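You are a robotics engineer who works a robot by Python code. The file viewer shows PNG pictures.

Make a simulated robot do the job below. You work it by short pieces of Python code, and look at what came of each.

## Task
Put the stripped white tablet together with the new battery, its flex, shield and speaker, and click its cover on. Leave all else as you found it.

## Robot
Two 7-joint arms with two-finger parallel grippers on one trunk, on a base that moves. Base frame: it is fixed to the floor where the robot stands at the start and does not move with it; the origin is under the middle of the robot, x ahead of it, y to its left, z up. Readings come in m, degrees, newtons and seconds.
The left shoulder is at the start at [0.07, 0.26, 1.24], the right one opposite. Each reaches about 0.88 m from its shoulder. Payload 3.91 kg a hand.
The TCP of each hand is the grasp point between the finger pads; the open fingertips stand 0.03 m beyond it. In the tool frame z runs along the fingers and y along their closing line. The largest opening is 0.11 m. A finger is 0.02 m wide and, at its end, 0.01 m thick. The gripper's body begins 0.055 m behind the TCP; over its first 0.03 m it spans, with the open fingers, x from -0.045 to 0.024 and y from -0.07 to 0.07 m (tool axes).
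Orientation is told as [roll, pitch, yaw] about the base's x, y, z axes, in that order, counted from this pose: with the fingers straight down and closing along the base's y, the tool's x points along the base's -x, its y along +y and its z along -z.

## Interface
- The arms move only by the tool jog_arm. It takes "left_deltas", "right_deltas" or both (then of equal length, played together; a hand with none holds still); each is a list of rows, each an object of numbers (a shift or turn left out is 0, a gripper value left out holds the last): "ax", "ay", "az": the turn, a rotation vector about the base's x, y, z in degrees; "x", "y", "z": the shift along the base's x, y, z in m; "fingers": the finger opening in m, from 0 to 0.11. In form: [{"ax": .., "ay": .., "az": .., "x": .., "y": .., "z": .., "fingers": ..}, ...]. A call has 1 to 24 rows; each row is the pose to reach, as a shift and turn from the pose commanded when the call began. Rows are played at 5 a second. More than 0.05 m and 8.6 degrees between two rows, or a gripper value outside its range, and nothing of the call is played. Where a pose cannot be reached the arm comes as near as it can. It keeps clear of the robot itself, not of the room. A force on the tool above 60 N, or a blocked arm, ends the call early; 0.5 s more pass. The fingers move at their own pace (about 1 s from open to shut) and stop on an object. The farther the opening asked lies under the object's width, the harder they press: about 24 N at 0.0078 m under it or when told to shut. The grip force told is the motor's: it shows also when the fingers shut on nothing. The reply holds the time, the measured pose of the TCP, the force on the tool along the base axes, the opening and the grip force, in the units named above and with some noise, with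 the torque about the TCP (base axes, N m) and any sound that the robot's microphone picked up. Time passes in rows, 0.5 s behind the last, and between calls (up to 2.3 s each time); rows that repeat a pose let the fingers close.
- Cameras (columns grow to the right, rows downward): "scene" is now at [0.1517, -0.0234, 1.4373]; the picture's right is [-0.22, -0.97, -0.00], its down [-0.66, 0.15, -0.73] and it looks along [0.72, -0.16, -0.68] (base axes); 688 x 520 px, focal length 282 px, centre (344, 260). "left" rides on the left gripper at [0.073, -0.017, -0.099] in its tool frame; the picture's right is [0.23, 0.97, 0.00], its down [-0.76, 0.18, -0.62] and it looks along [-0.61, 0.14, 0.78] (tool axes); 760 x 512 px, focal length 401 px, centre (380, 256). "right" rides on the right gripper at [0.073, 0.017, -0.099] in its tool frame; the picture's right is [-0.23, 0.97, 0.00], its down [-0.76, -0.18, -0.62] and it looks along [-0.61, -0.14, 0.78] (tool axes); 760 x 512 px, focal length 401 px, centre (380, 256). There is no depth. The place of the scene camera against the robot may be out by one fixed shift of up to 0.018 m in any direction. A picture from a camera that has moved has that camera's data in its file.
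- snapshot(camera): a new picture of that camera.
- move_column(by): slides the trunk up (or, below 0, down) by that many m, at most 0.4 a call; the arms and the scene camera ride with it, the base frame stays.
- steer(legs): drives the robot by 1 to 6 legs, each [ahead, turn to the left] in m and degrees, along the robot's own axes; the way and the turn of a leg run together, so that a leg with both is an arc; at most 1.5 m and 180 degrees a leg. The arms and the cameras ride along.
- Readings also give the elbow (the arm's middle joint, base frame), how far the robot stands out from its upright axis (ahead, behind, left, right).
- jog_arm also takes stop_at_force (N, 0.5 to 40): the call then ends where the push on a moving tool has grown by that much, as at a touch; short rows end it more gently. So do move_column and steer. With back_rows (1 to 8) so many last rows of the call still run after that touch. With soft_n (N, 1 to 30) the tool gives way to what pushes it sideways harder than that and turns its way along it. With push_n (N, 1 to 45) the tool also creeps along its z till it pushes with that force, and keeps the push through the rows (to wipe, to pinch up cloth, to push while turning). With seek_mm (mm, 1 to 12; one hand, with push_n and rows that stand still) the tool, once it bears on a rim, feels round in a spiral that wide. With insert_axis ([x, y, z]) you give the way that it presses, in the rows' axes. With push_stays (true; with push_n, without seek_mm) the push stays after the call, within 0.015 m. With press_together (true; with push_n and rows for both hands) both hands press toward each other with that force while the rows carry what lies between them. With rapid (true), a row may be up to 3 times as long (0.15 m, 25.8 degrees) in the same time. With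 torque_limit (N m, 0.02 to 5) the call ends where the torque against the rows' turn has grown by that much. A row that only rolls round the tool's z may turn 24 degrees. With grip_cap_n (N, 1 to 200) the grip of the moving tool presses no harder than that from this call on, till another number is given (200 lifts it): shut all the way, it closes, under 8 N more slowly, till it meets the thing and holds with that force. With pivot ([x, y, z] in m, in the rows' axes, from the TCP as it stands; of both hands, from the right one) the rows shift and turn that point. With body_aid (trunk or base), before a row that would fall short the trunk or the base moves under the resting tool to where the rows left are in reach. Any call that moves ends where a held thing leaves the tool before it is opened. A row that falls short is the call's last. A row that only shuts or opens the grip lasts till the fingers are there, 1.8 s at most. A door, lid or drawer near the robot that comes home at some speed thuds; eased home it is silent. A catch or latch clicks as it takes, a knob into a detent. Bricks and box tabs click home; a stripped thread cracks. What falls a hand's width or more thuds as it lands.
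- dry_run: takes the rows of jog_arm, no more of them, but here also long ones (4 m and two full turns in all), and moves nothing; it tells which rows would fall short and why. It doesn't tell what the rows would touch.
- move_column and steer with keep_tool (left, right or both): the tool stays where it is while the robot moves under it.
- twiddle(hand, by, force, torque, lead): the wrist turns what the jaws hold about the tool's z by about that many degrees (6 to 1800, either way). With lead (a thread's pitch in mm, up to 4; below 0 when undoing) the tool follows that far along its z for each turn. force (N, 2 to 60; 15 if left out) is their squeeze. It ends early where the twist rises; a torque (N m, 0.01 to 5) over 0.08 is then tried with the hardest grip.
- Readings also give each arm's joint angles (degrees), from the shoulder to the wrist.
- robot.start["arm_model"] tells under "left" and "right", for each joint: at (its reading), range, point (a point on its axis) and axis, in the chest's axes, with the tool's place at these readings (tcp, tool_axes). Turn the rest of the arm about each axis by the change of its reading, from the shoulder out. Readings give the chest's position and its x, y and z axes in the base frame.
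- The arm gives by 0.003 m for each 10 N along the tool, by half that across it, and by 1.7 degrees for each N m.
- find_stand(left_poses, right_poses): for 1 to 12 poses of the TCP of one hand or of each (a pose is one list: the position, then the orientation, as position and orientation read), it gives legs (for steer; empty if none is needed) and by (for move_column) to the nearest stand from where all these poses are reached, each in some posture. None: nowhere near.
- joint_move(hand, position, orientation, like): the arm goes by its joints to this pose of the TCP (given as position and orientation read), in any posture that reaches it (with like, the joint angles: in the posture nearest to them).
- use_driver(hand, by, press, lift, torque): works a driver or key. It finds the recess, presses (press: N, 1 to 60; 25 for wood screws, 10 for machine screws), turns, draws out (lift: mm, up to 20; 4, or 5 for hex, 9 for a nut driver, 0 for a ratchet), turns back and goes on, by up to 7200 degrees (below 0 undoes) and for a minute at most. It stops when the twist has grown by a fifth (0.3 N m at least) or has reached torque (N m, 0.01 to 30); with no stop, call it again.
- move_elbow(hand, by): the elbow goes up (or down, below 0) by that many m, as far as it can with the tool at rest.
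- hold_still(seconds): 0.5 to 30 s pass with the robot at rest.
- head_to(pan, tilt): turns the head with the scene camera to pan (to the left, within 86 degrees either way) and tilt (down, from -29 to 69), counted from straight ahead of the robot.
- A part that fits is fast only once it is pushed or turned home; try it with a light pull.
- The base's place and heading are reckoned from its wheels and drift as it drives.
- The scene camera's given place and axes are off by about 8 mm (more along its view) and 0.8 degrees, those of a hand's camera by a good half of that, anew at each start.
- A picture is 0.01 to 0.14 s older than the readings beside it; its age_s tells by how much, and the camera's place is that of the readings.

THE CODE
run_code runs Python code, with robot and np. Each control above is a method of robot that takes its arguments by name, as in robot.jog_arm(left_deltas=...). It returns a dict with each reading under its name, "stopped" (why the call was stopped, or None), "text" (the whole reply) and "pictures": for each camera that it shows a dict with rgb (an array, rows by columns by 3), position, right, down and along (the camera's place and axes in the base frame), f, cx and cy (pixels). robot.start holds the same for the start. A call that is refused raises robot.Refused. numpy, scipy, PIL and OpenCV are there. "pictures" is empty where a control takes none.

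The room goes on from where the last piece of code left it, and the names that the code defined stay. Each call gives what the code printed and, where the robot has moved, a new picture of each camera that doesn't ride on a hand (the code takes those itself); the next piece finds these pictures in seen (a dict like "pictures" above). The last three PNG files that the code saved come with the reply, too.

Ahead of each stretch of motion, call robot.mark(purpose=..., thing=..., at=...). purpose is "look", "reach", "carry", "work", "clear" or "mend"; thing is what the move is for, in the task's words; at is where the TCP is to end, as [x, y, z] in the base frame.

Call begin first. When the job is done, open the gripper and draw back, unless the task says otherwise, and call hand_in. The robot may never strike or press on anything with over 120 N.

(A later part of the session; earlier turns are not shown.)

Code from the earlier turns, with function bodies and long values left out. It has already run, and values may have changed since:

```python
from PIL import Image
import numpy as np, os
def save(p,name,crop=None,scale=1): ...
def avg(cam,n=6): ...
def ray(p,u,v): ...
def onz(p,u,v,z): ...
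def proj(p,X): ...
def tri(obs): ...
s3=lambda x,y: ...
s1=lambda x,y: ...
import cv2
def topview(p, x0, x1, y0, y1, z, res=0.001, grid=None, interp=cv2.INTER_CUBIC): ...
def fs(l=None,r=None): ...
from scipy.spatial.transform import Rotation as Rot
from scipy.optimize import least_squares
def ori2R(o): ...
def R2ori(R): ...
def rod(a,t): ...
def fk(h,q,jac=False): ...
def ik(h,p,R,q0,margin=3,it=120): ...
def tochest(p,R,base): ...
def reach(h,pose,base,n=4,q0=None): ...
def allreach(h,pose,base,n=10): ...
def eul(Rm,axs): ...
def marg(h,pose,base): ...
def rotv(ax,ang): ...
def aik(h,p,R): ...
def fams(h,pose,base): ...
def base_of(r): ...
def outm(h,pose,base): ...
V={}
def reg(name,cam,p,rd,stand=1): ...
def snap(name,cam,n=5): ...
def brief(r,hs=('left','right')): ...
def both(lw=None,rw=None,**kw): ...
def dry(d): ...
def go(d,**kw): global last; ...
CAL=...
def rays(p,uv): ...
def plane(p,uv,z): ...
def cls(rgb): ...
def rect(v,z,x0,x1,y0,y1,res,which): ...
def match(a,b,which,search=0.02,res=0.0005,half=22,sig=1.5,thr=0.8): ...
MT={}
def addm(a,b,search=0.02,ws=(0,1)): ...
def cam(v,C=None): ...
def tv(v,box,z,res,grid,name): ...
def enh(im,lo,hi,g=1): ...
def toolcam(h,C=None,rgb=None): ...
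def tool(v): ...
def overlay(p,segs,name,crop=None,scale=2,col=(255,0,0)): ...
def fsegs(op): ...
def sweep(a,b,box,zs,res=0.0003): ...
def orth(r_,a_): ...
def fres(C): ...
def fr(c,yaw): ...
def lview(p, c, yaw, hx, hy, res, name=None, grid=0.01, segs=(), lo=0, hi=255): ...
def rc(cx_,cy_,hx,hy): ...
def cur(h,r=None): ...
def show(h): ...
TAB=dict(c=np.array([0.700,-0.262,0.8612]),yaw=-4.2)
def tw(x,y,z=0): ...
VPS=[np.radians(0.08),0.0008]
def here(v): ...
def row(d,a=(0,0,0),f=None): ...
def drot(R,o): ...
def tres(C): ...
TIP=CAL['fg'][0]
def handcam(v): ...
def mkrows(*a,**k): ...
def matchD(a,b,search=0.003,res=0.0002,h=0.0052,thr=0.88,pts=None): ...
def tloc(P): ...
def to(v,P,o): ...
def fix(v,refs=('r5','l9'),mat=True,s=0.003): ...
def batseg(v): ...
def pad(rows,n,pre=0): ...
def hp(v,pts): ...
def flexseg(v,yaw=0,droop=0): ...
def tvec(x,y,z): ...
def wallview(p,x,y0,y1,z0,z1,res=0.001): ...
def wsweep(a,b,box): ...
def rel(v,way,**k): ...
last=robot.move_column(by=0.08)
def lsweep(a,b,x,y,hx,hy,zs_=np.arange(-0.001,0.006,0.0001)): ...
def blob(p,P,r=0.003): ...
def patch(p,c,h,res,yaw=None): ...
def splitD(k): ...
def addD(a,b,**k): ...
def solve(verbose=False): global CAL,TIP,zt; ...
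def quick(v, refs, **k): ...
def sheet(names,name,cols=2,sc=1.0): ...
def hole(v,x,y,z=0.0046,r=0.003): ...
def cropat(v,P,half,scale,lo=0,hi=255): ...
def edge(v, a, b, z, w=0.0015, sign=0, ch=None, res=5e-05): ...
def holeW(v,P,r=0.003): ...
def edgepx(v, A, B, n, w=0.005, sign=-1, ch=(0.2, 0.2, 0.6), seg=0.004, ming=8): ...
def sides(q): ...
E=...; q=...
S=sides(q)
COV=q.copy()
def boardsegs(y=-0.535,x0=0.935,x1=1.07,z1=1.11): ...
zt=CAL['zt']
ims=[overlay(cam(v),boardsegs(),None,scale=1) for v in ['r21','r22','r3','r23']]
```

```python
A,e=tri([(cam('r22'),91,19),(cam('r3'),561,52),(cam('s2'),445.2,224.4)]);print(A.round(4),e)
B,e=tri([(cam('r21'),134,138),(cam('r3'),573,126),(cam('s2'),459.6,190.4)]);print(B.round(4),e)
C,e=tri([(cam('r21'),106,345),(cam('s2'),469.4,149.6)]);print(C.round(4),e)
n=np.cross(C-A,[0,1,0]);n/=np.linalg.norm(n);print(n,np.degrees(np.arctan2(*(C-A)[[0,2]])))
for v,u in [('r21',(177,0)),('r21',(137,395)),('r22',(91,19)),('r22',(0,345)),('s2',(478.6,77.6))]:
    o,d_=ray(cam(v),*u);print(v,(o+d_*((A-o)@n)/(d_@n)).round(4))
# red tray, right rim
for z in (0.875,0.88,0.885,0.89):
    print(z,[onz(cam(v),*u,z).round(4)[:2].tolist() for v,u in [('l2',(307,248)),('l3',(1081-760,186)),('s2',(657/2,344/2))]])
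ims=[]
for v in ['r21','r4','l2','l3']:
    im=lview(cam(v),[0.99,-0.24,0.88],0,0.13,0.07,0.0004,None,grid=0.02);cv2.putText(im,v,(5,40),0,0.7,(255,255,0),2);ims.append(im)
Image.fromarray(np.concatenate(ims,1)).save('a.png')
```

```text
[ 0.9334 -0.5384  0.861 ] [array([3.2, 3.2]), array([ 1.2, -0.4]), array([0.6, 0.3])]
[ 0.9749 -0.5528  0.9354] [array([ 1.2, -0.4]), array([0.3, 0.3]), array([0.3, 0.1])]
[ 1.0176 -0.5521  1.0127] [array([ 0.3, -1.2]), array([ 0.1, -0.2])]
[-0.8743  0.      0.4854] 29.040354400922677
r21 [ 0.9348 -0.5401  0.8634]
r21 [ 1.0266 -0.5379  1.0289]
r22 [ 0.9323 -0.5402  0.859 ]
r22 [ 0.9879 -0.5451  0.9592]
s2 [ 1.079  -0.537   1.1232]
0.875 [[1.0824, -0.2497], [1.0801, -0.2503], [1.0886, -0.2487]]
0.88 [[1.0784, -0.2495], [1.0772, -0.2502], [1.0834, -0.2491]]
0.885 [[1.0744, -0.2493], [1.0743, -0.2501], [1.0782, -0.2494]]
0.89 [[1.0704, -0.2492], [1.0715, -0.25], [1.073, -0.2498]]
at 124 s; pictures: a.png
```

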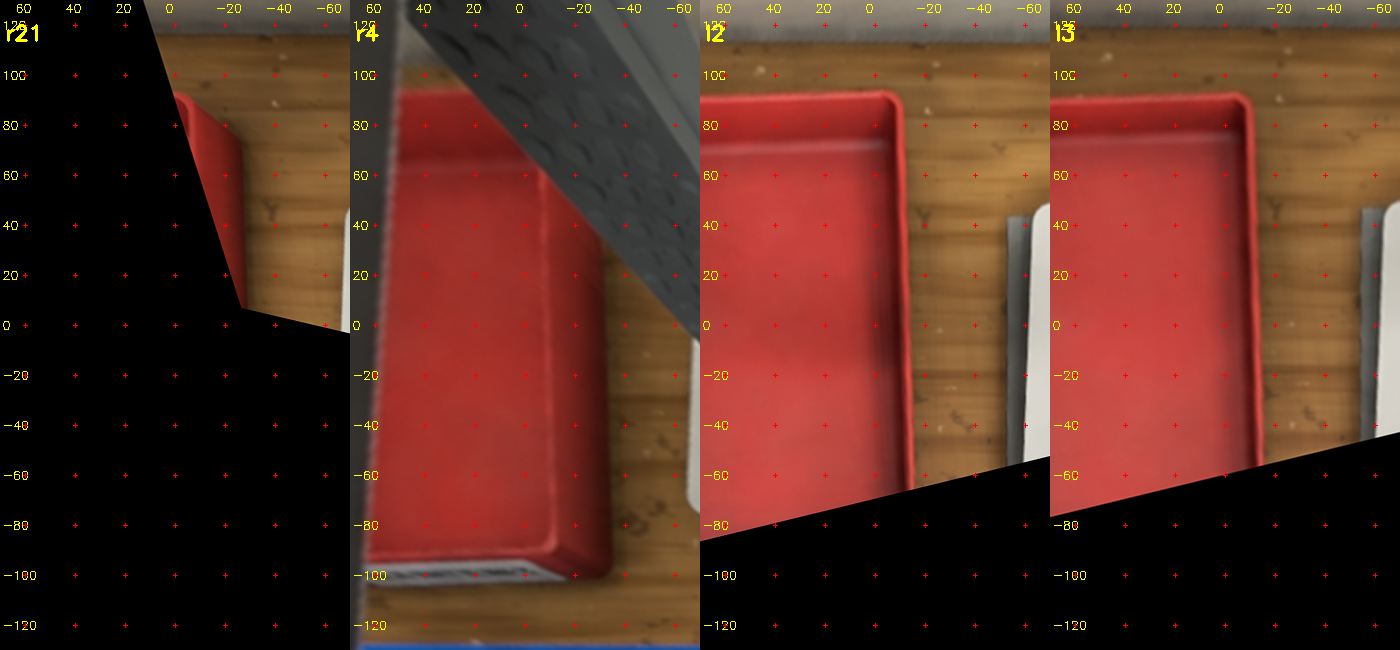

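```python
pl,Rl=cur('left')
PLw=[0.955,-0.275,0.965]
PR=tw(0.0183,-0.0755,0.033)
L=mkrows('left',[(pl+[0,0,0.02],[0,0,86],0.0),(pl+[0.06,0,0.07],[0,0,86],0.03),(PLw,[0,0,87.8],0.06)],step=0.035)
Rr=mkrows('right',[(PR+[0.003,-0.02,0.03],[0,0,85.8],0.0),(PR,[0,0,85.8],0.0)],n=len(L)-2)
d=dict(left_deltas=L,right_deltas=pad(Rr,len(L),pre=2))
print(len(L),robot.dry_run(**d)['text'])
for a,b in zip(d['left_deltas'],d['right_deltas']):print([round(a[k],3) for k in 'xyz'],[round(b[k],3) for k in 'xyz'],b.get('fingers'))
```

```text
10 every row is in reach
[0.0, 0.0, 0.017] [0.0, 0.0, 0.0] None
[0.024, 0.0, 0.04] [0.0, 0.0, 0.0] None
[0.05, 0.0, 0.061] [-0.002, 0.008, -0.002] 0.0
[0.079, -0.008, 0.07] [-0.007, 0.024, -0.007] 0.0
[0.11, -0.022, 0.071] [-0.012, 0.041, -0.011] 0.0
[0.141, -0.036, 0.072] [-0.016, 0.057, -0.016] 0.0
[0.172, -0.049, 0.073] [-0.021, 0.073, -0.02] 0.0
[0.203, -0.063, 0.074] [-0.024, 0.085, -0.03] 0.0
[0.234, -0.076, 0.074] [-0.025, 0.095, -0.045] 0.0
[0.249, -0.083, 0.075] [-0.026, 0.1, -0.052] 0.0
at 124 s; pictures: scene
```

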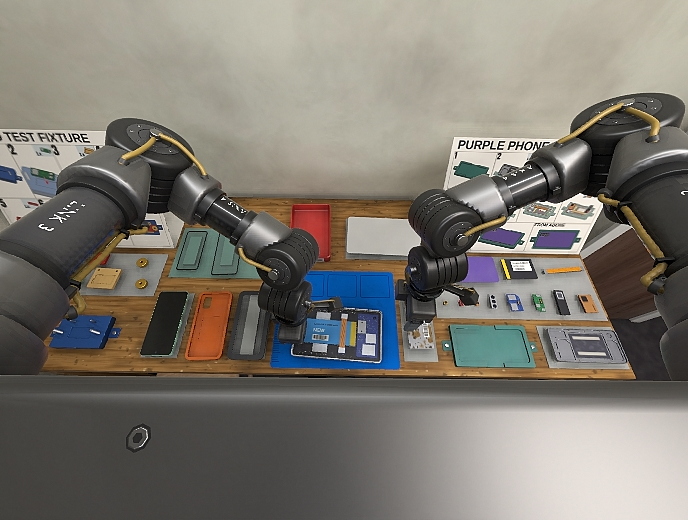

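```python
robot.mark(purpose='mend',thing='shield',at=list(map(float,tw(0.0195,-0.0751,0.028))))
go(d)
snap('r45','right');quick('r45',['r12','r31','r43']);snap('l31','left')
lview(cam('r45'),tw(0.0184,-0.075,0.0046),TAB['yaw'],0.03,0.025,0.0001,'a.png',grid=0.01,segs=[rc(0,0,0.016,0.010)])
sheet(['l31','r45'],'b.png')
```

```text
t 126.3 stopped: None
  left [0.9528, -0.2736, 0.9657] [0.3, 0.2, 87.8] F [-1.0, -0.3, -0.6] T [0.0, -0.04, -0.01] open 0.0599 grip 0.1 q [85.8, -5.6, -117.1, 65.1, -63.8, 7.3, -109.1]
  right [0.7131, -0.3411, 0.8968] [0.0, -0.1, 86.1] F [0.2, -0.6, 0.3] T [-0.02, -0.02, -0.01] open 0.0001 grip 19.2 q [73.0, 1.5, -119.1, 112.1, -68.5, -26.7, 113.9]
  | left joints allow a turn about the tool's z of: [80.0, -290.0]
  | right joints allow a turn about the tool's z of: [60.0, -290.0]
  | chest position: [0.4006, -0.2862, 1.3712]
r45 n 63 med 0.03 TCP mm [ 17.8  -76.77  33.93] [ 0.14 -0.08 85.96]
at 126 s; pictures: scene, a.png, b.png
```

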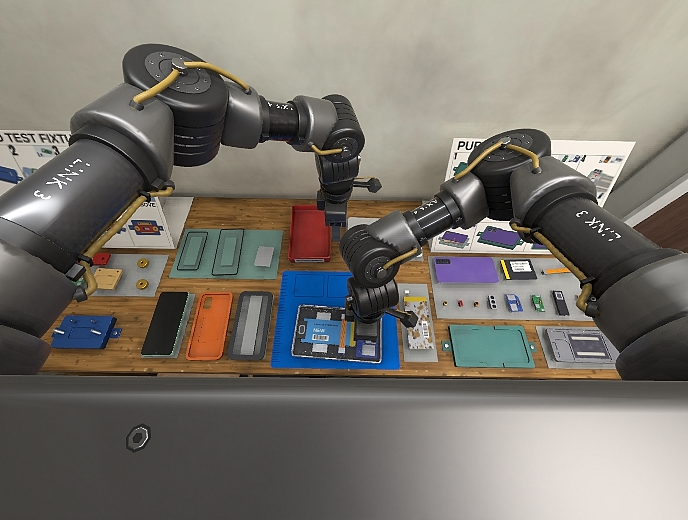

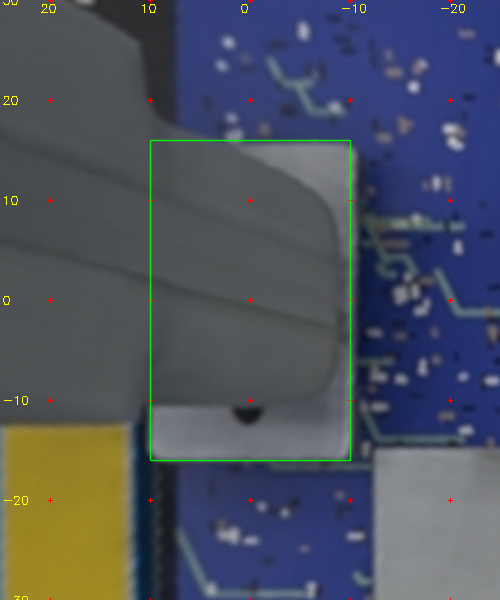

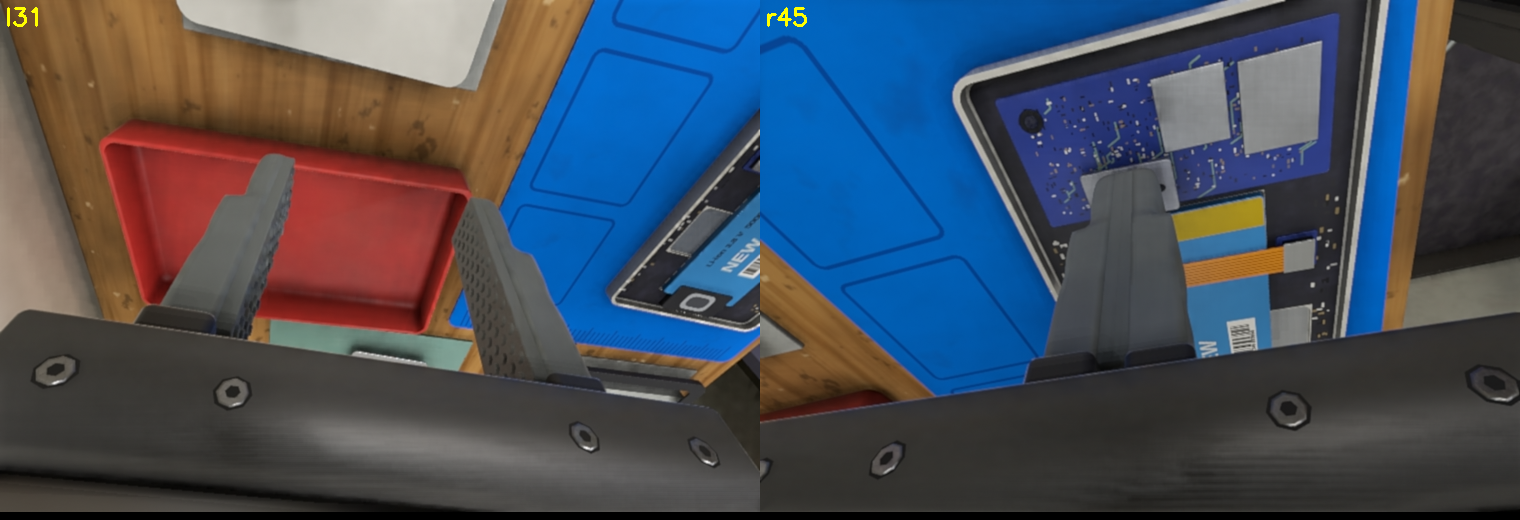

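```python
dv=tvec(0.0008,0.0012,0)
zs_=[-0.002,-0.0035]+list(-0.0035-0.0008*np.arange(1,7))
go(dict(right_deltas=[row(dv+[0,0,z]) for z in zs_]),stop_at_force=3)
snap('r46','right');quick('r46',['r12','r31','r45'])
rows=[row([0,0,0])]*3+[row(tvec(0.0004*i,0,0)) for i in range(1,7)]+[row(tvec(0.0024,0,0))]*2
go(dict(right_deltas=rows),push_n=8)
snap('r47','right');quick('r47',['r12','r31','r45'])
ims=[lview(cam(v),tw(0.0184,-0.075,0.0046),TAB['yaw'],0.024,0.018,0.00007,None,grid=0.005,segs=[rc(0,0,0.016,0.010)]) for v in ['r45','r46','r47']]
Image.fromarray(np.concatenate(ims,1)).save('a.png')
```

```text
t 128.4 stopped: stopped in row 8 (right hand): the force on the tool changed by as much as was asked; the commanded pose now lies on the row's line, as far along as the tool got
  right [0.7139, -0.3394, 0.8918] [0.0, -0.1, 86.1] F [0.0, -0.1, 1.5] T [0.05, 0.0, 0.01] open 0.0001 grip 18.6 q [72.3, 1.5, -119.2, 110.8, -68.0, -26.9, 112.7]
  | right joints allow a turn about the tool's z of: [60.0, -290.0]
  | chest position: [0.4006, -0.2865, 1.3712]
  | stopped in row 8 (right hand): the force on the tool changed by as much as was asked; the commanded pose now lies on the row's line, as far along as the tool got
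r46 n 59 med 0.02 TCP mm [ 19.18 -75.42  28.22] [ 0.17 -0.13 85.99]
t 130.8 stopped: None
  right [0.7158, -0.34, 0.8906] [0.1, -0.2, 86.0] F [-0.6, 1.9, 6.1] T [0.03, 0.04, 0.01] open 0.0001 grip 19.1 q [72.3, 1.8, -119.1, 110.4, -67.7, -26.7, 112.0]
  | left_mean force: [-0.21, -0.1, 0.08]
  | right_mean force: [-1.13, 0.0, 7.58]
  | right joints allow a turn about the tool's z of: [60.0, -290.0]
  | chest position: [0.4005, -0.2863, 1.3712]
  | heard: snap
r47 n 56 med 0.03 TCP mm [ 20.96 -75.83  27.42] [ 0.19 -0.15 85.86]
at 131 s; pictures: scene, a.png
```

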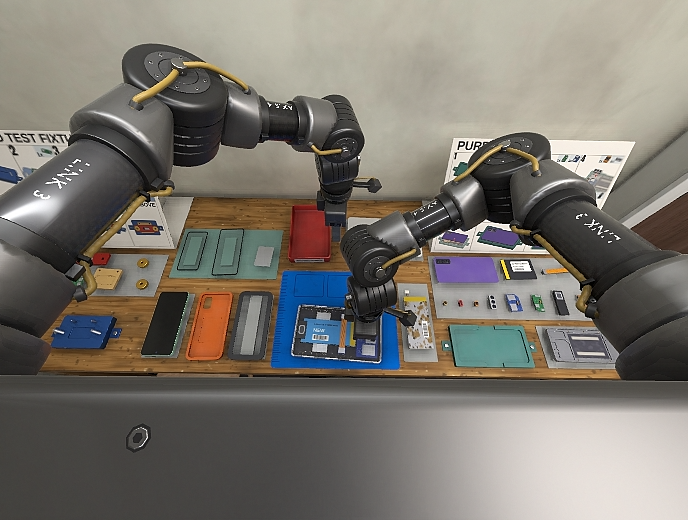

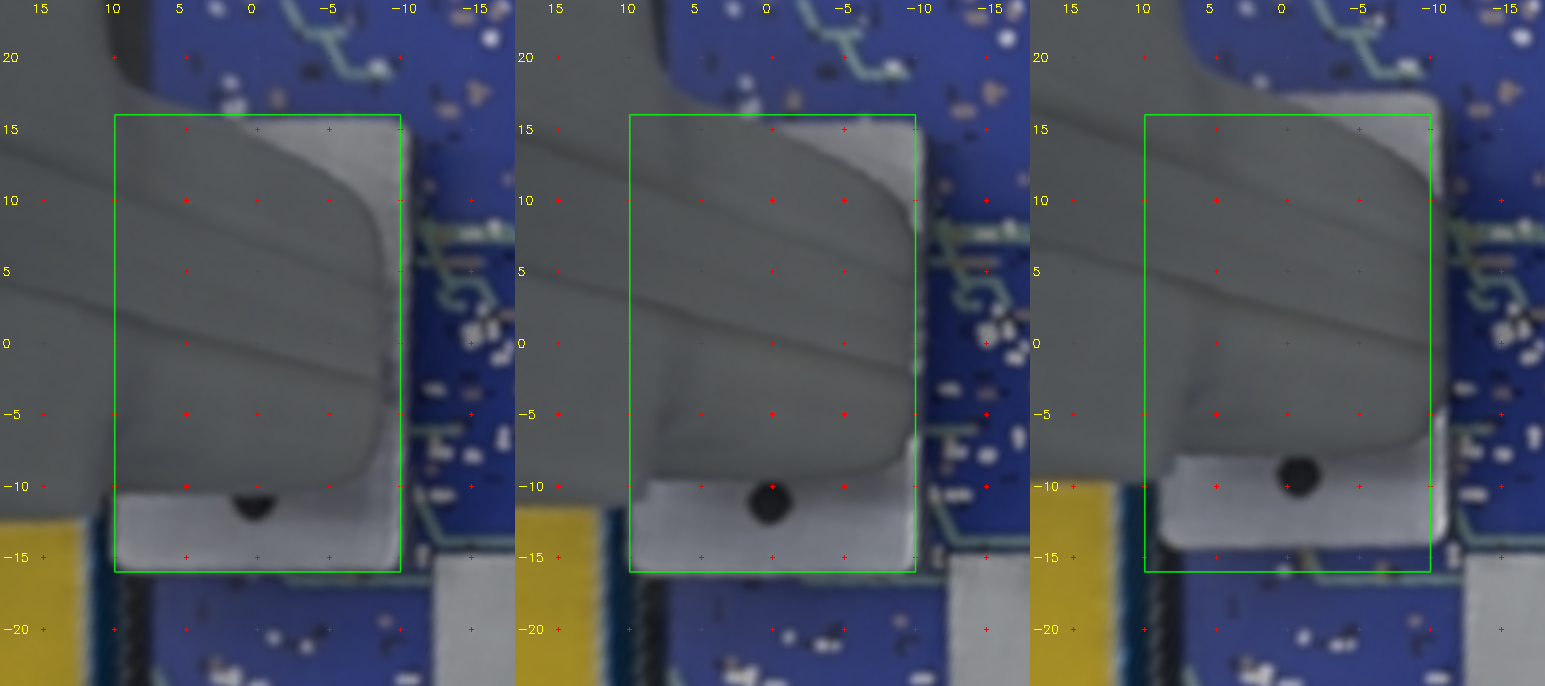

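```python
c,ex,ey=fr(COV[:3],COV[3])
ims=[cropat('r4',c-ex*0.0626+ey*0.09,(60,45),7),cropat('r44',c-ex*0.0626+ey*0.0,(60,45),7),cropat('r3',c-ex*0.05-ey*0.105,(60,45),7),cropat('r23',c+ex*0.0626-ey*0.095,(60,45),7)]
Image.fromarray(np.concatenate([np.concatenate(ims[i:i+2],1) for i in (0,2)],0)).save('a.png')
for v in ['r4','r44','r3','r23']:print(v,cam(v)['position'].round(3))
snap('s17','scene')
save(V['s17'],'b.png',crop=(290,130,400,240),scale=9)
save(V['l31'],'c.png',crop=(160,0,560,300),scale=3.5)
```

```text
r4 [ 0.788 -0.486  1.114]
r44 [ 0.714 -0.506  1.043]
r3 [ 0.809 -0.687  1.278]
r23 [ 1.011 -0.432  0.98 ]
at 131 s; pictures: a.png, b.png, c.png
```

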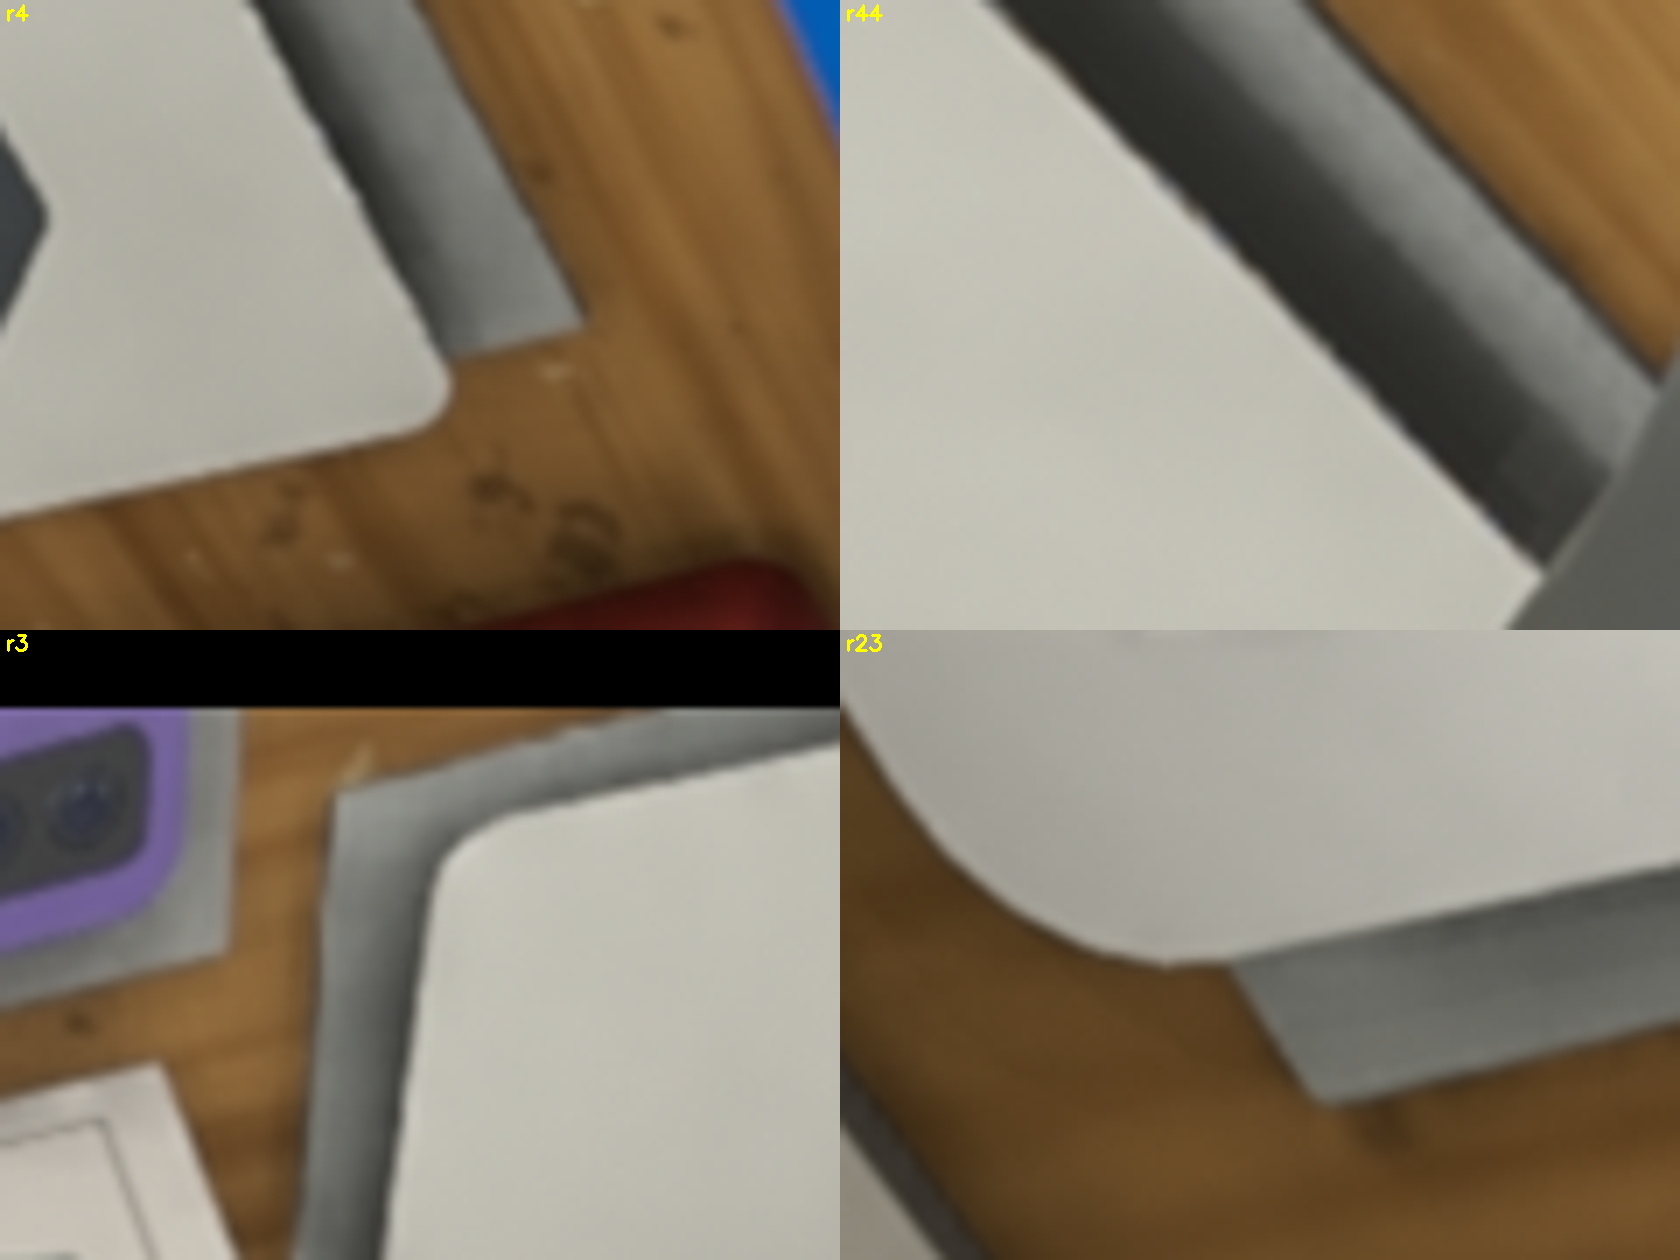

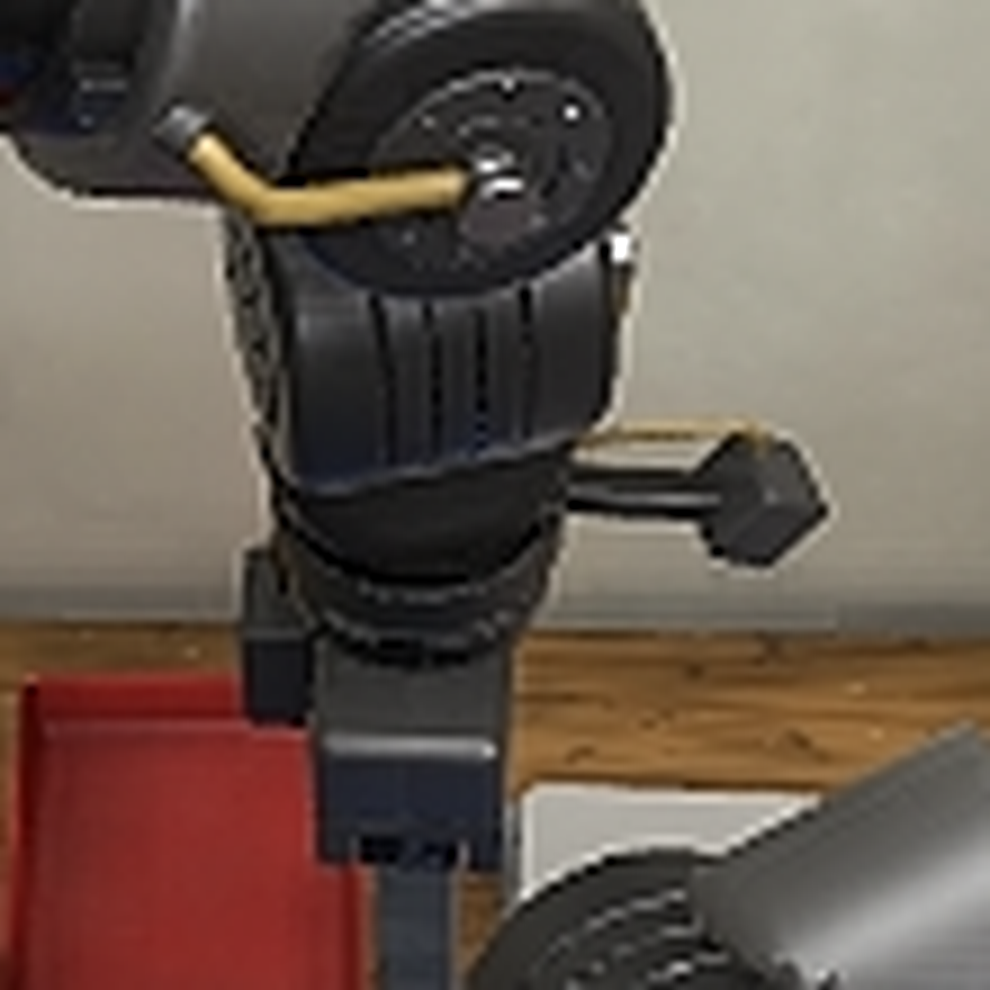

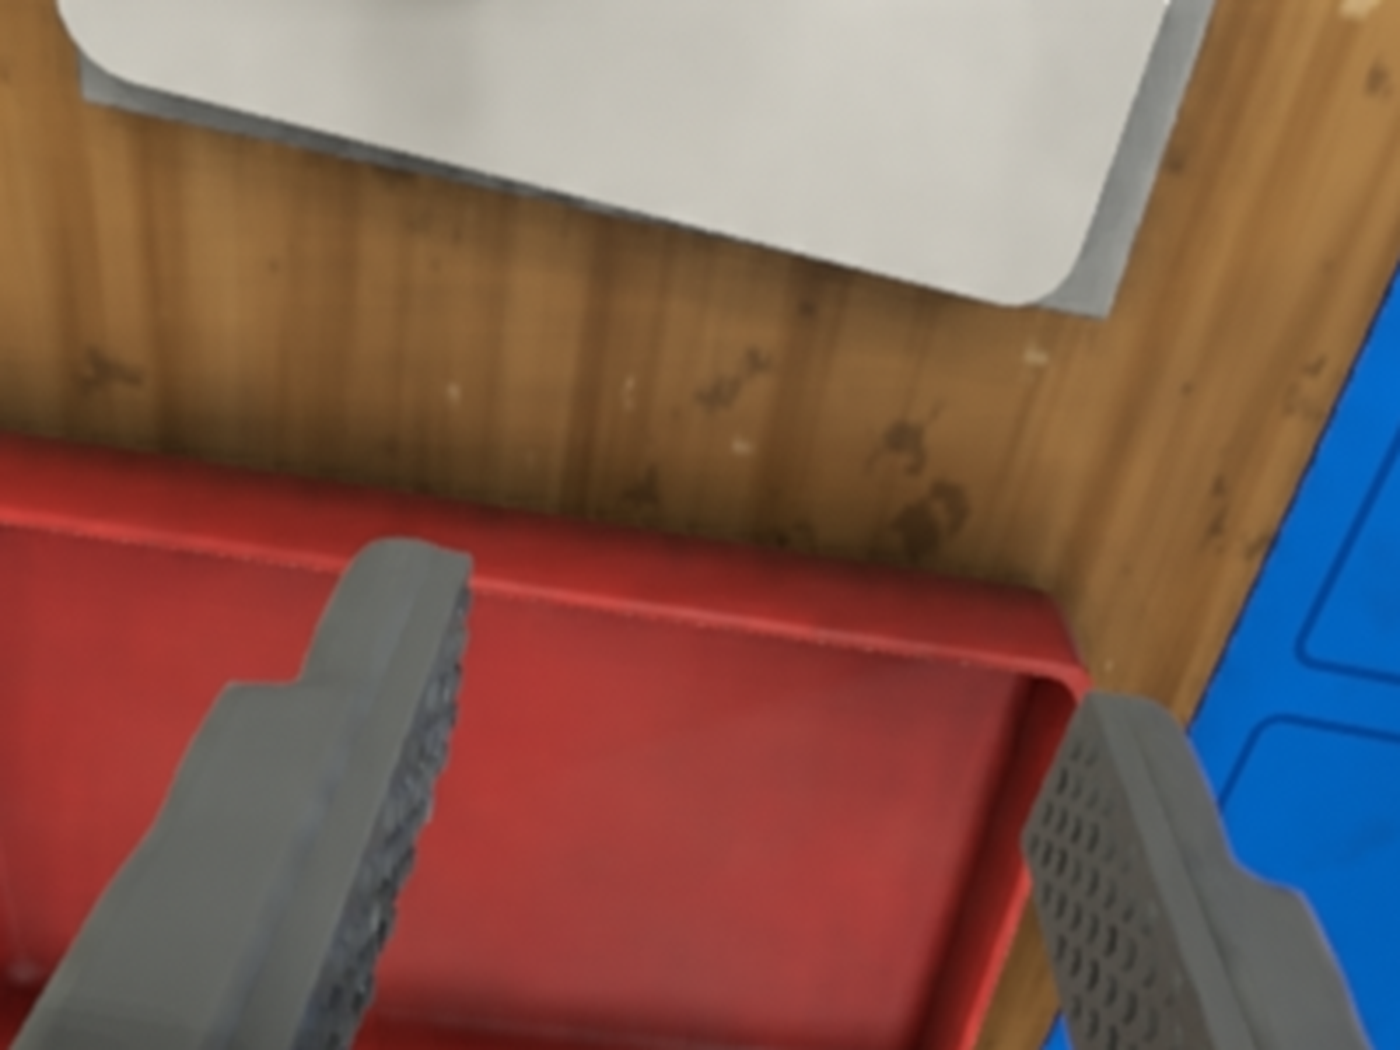

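```python
def vview(v,c0,t,hl,z0,z1,res,lo,hi):
    s=np.arange(-hl,hl,res);z=np.arange(z1,z0,-res);Q=c0[None,None]+t*s[None,:,None];Q=np.repeat(Q,len(z),0);Q[...,2]=z[:,None]
    uv=proj(cam(v),Q).astype(np.float32);im=enh(cv2.remap(V[v]['rgb'],uv[...,0]-.5,uv[...,1]-.5,cv2.INTER_CUBIC),lo,hi).copy()
    for zz in np.arange(np.ceil(z0/0.002)*0.002,z1,0.002):
        r_=int((z1-zz)/res);cv2.line(im,(0,r_),(10,r_),(255,0,0));cv2.putText(im,'%.3f'%zz,(12,r_+4),0,0.35,(255,0,0),1)
    return im
ims=[vview('r44',c-ex*0.0626,-ey,0.11,0.850,0.880,0.00015,20,110),vview('r4',c-ex*0.0626,-ey,0.11,0.850,0.880,0.00015,20,140),vview('s17',c-ex*0.0626,-ey,0.11,0.850,0.880,0.00015,0,200),vview('l3',c+ey*0.105,-ex,0.11,0.850,0.880,0.00015,20,160)]
Image.fromarray(np.concatenate(ims,0)).save('a.png')
```

```text
at 131 s; pictures: a.png
```

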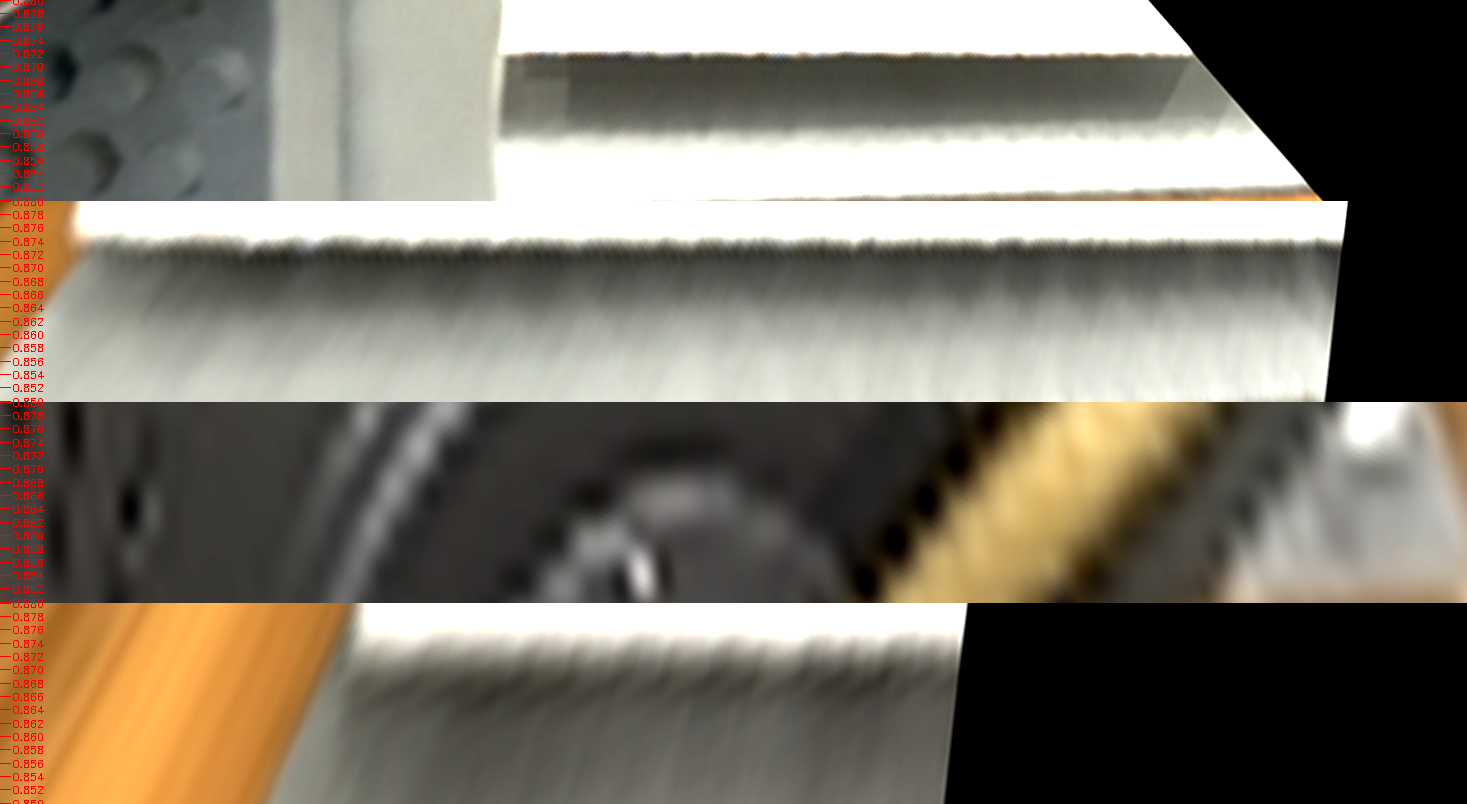

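```python
def cpose(h,c,yaw,lean=0,roll=0,u=0,gap=0,depth=0.005,hw=0.010):
    # TCP pose of a hand whose finger sides bear on the cover's end; c: centre of the cover's top
    c,ex,ey=fr(c,yaw);s=1 if h=='left' else -1
    R=Rot.from_rotvec(ex*np.radians(roll)).as_matrix()@Rot.from_rotvec(ey*np.radians(-lean)).as_matrix()@ori2R([0,0,90+yaw])
    tip=c+ex*u+ey*s*(0.10505+hw+gap)-[0,0,depth]
    return tip-R[:,2]*TIP,R
CT=tw(0.0005,-0.0195,0.0068)
b0=base_of(last);print(b0)
for nm,cc,yw in [('stand',COV[:3],COV[3]),('up',COV[:3]+[-0.03,0.02,0.035],COV[3]),('mid',(COV[:3]+CT)/2+[0,0,0.035],-3),('over',CT+[0,0,0.03],TAB['yaw']),('tab',CT,TAB['yaw'])]:
    o=[]
    for h,le,u in [('left',0,-0.015),('right',25,-0.022)]:
        p,R=cpose(h,cc,yw,le,0,u);m=[outm(h,np.r_[p,R2ori(R)],(*b0[:3],z)) for z in (1.33,1.37,1.41)]
        print(nm,h,p.round(3),R2ori(R).round(1),[k[0] for k in m],None if m[1][1] is None else m[1][1].round(0))
```

```text
(0.4005, -0.2863, np.float64(0.09740273134101439), 1.3712)
stand left [ 0.966 -0.292  0.893] [ 0.   0.  87.8] [12, 10, 4] [  67.  -13.  -88.   30.  -73.  -17. -142.]
stand right [ 0.94  -0.521  0.89 ] [-25.    0.   87.8] [32, 37, 42] [  71.   33. -110.   96.  -46.  -41.   56.]
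up left [ 0.936 -0.272  0.928] [ 0.   0.  87.8] [19, 18, 17] [  80.   -5. -114.   65.  -65.    1. -111.]
up right [ 0.91  -0.501  0.925] [-25.    0.   87.8] [26, 30, 34] [  78.   30. -116.  107.  -53.  -43.   72.]
mid left [ 0.829 -0.229  0.925] [ 0.  0. 87.] [24, 23, 25] [  83.    4. -120.   98.  -60.  -11.  -90.]
mid right [ 0.8   -0.458  0.923] [-25.   0.  87.] [3, 14, 20] [  81.   12. -133.  123.  -67.  -53.  116.]
over left [ 0.693 -0.166  0.917] [ 0.   0.  85.8] [11, 17, 19] [  77.    8. -124.  125.  -67.  -31.  -70.]
over right [ 0.659 -0.394  0.915] [-25.   -0.   85.8] [-1, -1, 15] None
tab left [ 0.693 -0.166  0.887] [ 0.   0.  85.8] [17, 18, 21] [  73.   10. -124.  120.  -65.  -33.  -76.]
tab right [ 0.659 -0.394  0.885] [-25.   -0.   85.8] [-1, 13, 20] [  28.   28.  -98.  127.   -5. -101.   16.]
at 131 s; pictures: none, as the robot has not moved
```

```python
U=-0.010;DEP=0.0065;OP=0.066
pr,Rr0=cur('right');pl,Rl0=cur('left')
pR,RR=cpose('right',COV[:3],COV[3],0,-15,U,0.0035,-0.011)
pL,RL=cpose('left',COV[:3],COV[3],0,0,U,0.017,-0.009)
print(pR.round(4),R2ori(RR).round(1),pL.round(4))
Rm=cpose('right',COV[:3],COV[3],0,-9)[1]
first=[row([0,0,z]) for z in (0.002,0.006)]
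rr=mkrows('right',[(pr+[0.005,-0.005,0.035],[0,0,86],0.0),([0.84,-0.45,0.935],Rm,OP),(pR+[-0.02,0.018,0.012],RR,OP),(pR,RR,OP)],step=0.035)
rr=first+rr
ll=mkrows('left',[(pL+[0,0,0.025],RL,OP),(pL,RL,OP)],n=6)
d=dict(right_deltas=rr,left_deltas=pad(ll,len(rr),pre=len(rr)-7))
print(len(rr),robot.dry_run(**d)['text'])
for a,b in zip(d['left_deltas'],d['right_deltas']):print([round(a[k],3) for k in 'xyz'],(pr+[b[k] for k in 'xyz']).round(3),round(b['ax'],1),b.get('fingers'))
# the later poses
c,ex,ey=fr(COV[:3],COV[3]);C1=c+ey*0.016
seq=[(C1,COV[3]),(C1+[-0.02,0.008,0.035],COV[3]),((C1+CT)/2+[0,0,0.04],-3),(CT+[0,0,0.03],TAB['yaw']),(CT,TAB['yaw'])]
def long(h):
    p0,R0_=cur(h);return [row(cpose(h,cc,yw,0,0,U,0,DEP)[0]-p0,drot(R0_,cpose(h,cc,yw)[1])) for cc,yw in seq]
print(robot.dry_run(left_deltas=[d['left_deltas'][-1]]*2+long('left'),right_deltas=[rr[6],rr[-1]]+long('right'))['text'])
for cc,yw in seq:
    print([outm(h,np.r_[cpose(h,cc,yw,0,0,U,0,DEP)[0],R2ori(cpose(h,cc,yw)[1])],b0)[0] for h in ('left','right')])
```

```text
[ 0.9617 -0.5193  0.9078] [ 0.  15.  87.8] [ 0.9713 -0.275   0.9066]
13 every row is in reach
[0.0, 0.0, 0.0] [ 0.715 -0.34   0.892] 0.0 None
[0.0, 0.0, 0.0] [ 0.715 -0.34   0.896] 0.0 None
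[0.0, 0.0, 0.0] [ 0.717 -0.342  0.906] -0.0 0.0
[0.0, 0.0, 0.0] [ 0.731 -0.355  0.926] -0.9 0.066
[0.0, 0.0, 0.0] [ 0.757 -0.377  0.928] -2.9 0.066
[0.0, 0.0, 0.0] [ 0.783 -0.4    0.93 ] -4.8 0.066
[0.003, -0.0, -0.006] [ 0.808 -0.422  0.932] -6.7 0.066
[0.009, -0.0, -0.017] [ 0.834 -0.444  0.934] -8.6 0.066
[0.016, -0.0, -0.028] [ 0.863 -0.461  0.932] -10.4 0.066
[0.019, -0.0, -0.04] [ 0.893 -0.477  0.927] -12.2 0.066
[0.019, -0.0, -0.052] [ 0.923 -0.492  0.923] -13.9 0.066
[0.019, -0.0, -0.059] [ 0.95  -0.509  0.915] -15.1 0.066
[0.019, -0.0, -0.059] [ 0.962 -0.519  0.908] -15.1 0.066
every row is in reach
[12, 26]
[17, 25]
[24, 21]
[14, 16]
[16, 17]
at 131 s; pictures: scene
```

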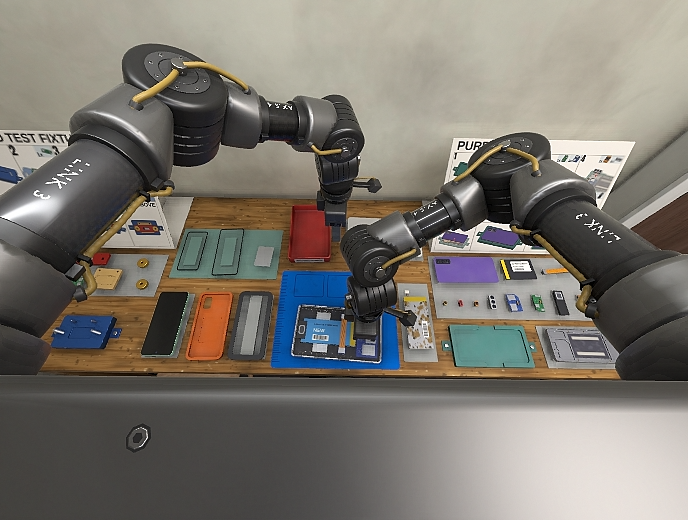

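```python
robot.mark(purpose='reach',thing='cover',at=list(map(float,cpose('right',C1,COV[3],0,0,U,0,DEP)[0])))
go(d)
snap('r48','right');snap('l32','left');snap('s18','scene')
sheet(['l32','r48'],'a.png')
```

```text
t 133.8 stopped: None
  right [0.9648, -0.5175, 0.905] [-0.3, 15.2, 87.5] F [-0.1, 0.6, -0.7] T [-0.03, 0.0, -0.01] open 0.066 grip 0.1 q [81.4, 10.5, -125.6, 67.0, -65.8, -1.4, 63.3]
  left [0.9716, -0.2727, 0.9064] [0.2, 0.2, 87.8] F [-1.2, -0.8, -0.6] T [0.01, -0.01, -0.03] open 0.0661 grip 0.0 q [78.5, -10.7, -123.4, 48.4, -58.6, 11.2, -116.8]
  | left joints allow a turn about the tool's z of: [70.0, -360.0]
  | right joints allow a turn about the tool's z of: [120.0, -240.0]
  | chest position: [0.4009, -0.2857, 1.3742]
at 134 s; pictures: scene, a.png
```

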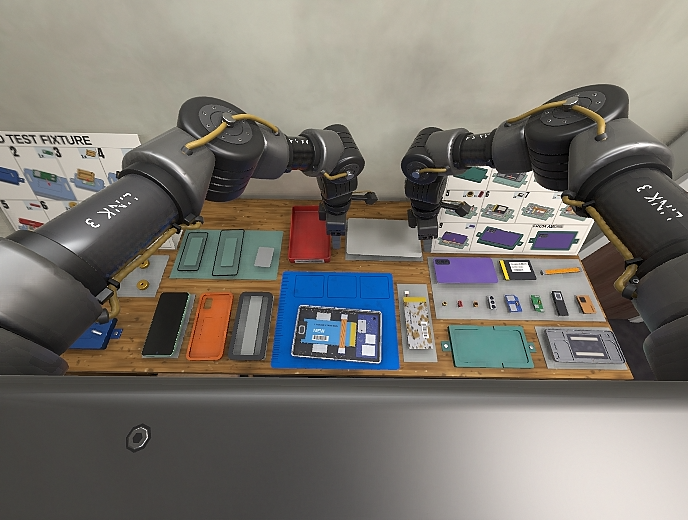

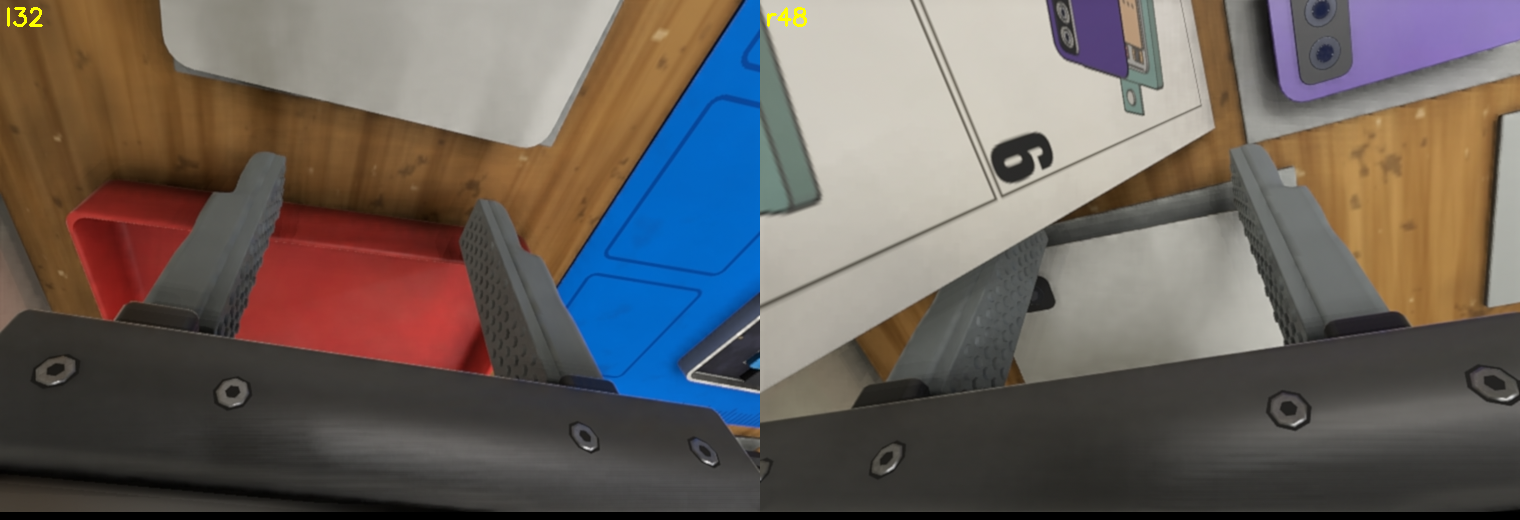

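```python
def quickW(v,refs,ws=(0,),search=0.005,ps=0.002):
    for b in refs: addm(v,b,search,ws=ws)
    ks=[q for q in MT if q[0]==v];Pb={q:plane(cam(q[1]),MT[q][1],CAL[('zt','zm','zd','zp')[q[2]]]) for q in ks}
    def g(e):
        CAL['vp'][v]=e;c=cam(v);return np.concatenate([e[:3]/VPS[0],e[3:]/ps]+[((plane(c,MT[q][0],Pb[q][0,2])-Pb[q])[:,:2]/0.0003).ravel() for q in ks])
    e=least_squares(g,np.zeros(6),x_scale=1e-3,loss='soft_l1').x;s=least_squares(g,e,x_scale=1e-3,loss='cauchy');CAL['vp'][v]=s.x;p,R=here(v)
    print(v,'n',sum(len(Pb[q]) for q in ks),'med',round(float(np.median(abs(s.fun[6:]))*0.3),2),'TCP',p.round(4),R2ori(R).round(2),(s.x[3:]*1e3).round(1))
def cloc(P,q=None):
    q=COV if q is None else q;c,ex,ey=fr(q[:3],q[3]);d=np.array(P)-c;return np.stack([d@ex,d@ey,d[...,2]],-1)*1e3
quickW('l32',['l2','l3','r4','r21']);quickW('r48',['r4','r3','r21','r22','r44'])
for v in ('l32','r48'):
    p,R=here(v);print(v,'tip in cover frame',cloc(p+R[:,2]*TIP).round(1))
    S=sides(COV)
    for i,(A,B,n) in enumerate(S):
        e=edgepx(v,A,B,n,0.004,ming=0)
        if len(e)>=4:r_=((plane(cam(v),e,COV[2])-A)@n)*1e3;print('  side',i,len(e),np.median(r_).round(2),np.std(r_).round(2))
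ims=[overlay(cam(v),[[A,B] for A,B,n in S]+boardsegs(-0.538,0.933,1.078,1.123),None,scale=1) for v in ('l32','r48')]
Image.fromarray(np.concatenate(ims,1)).save('a.png')
A_,e=tri([(cam('r22'),91,19),(cam('r3'),561,52),(cam('r48'),1214-760,127)]);print(A_.round(4),e)
B_,e=tri([(cam('r21'),134,138),(cam('r48'),1022-760,158)]);print(B_.round(4),e)
n=np.cross(B_-A_,[0,1,0]);n/=np.linalg.norm(n)
for u in [(454,127),(280,230),(0,392)]:
    o,d_=ray(cam('r48'),*u);print((o+d_*((A_-o)@n)/(d_@n)).round(4))
```

```text
l32 n 41 med 0.06 TCP [ 0.9705 -0.2741  0.906 ] [ 0.1   0.22 87.79] [ 1.2  0.2 -0. ]
r48 n 7 med 0.04 TCP [ 0.9633 -0.5201  0.9034] [-0.28 15.19 87.38] [-2.3 -2.1  0.3]
l32 tip in cover frame [-10.8 132.8   8.4]
  side 1 9 -0.48 0.95
  side 2 26 -0.16 0.05
r48 tip in cover frame [  -8.3 -119.4    6.6]
  side 0 4 -2.44 0.04
  side 3 18 0.32 0.08
[ 0.932  -0.5392  0.8616] [array([-2.5, -0.5]), array([ 0.7, -1.7]), array([-4.7,  0.9])]
[ 0.974  -0.5531  0.9354] [array([-0.5, -2.2]), array([-4.7,  0.7])]
[ 0.93   -0.5386  0.8582]
[ 0.9746 -0.5383  0.9364]
[ 0.9984 -0.5386  0.9782]
at 134 s; pictures: a.png
```

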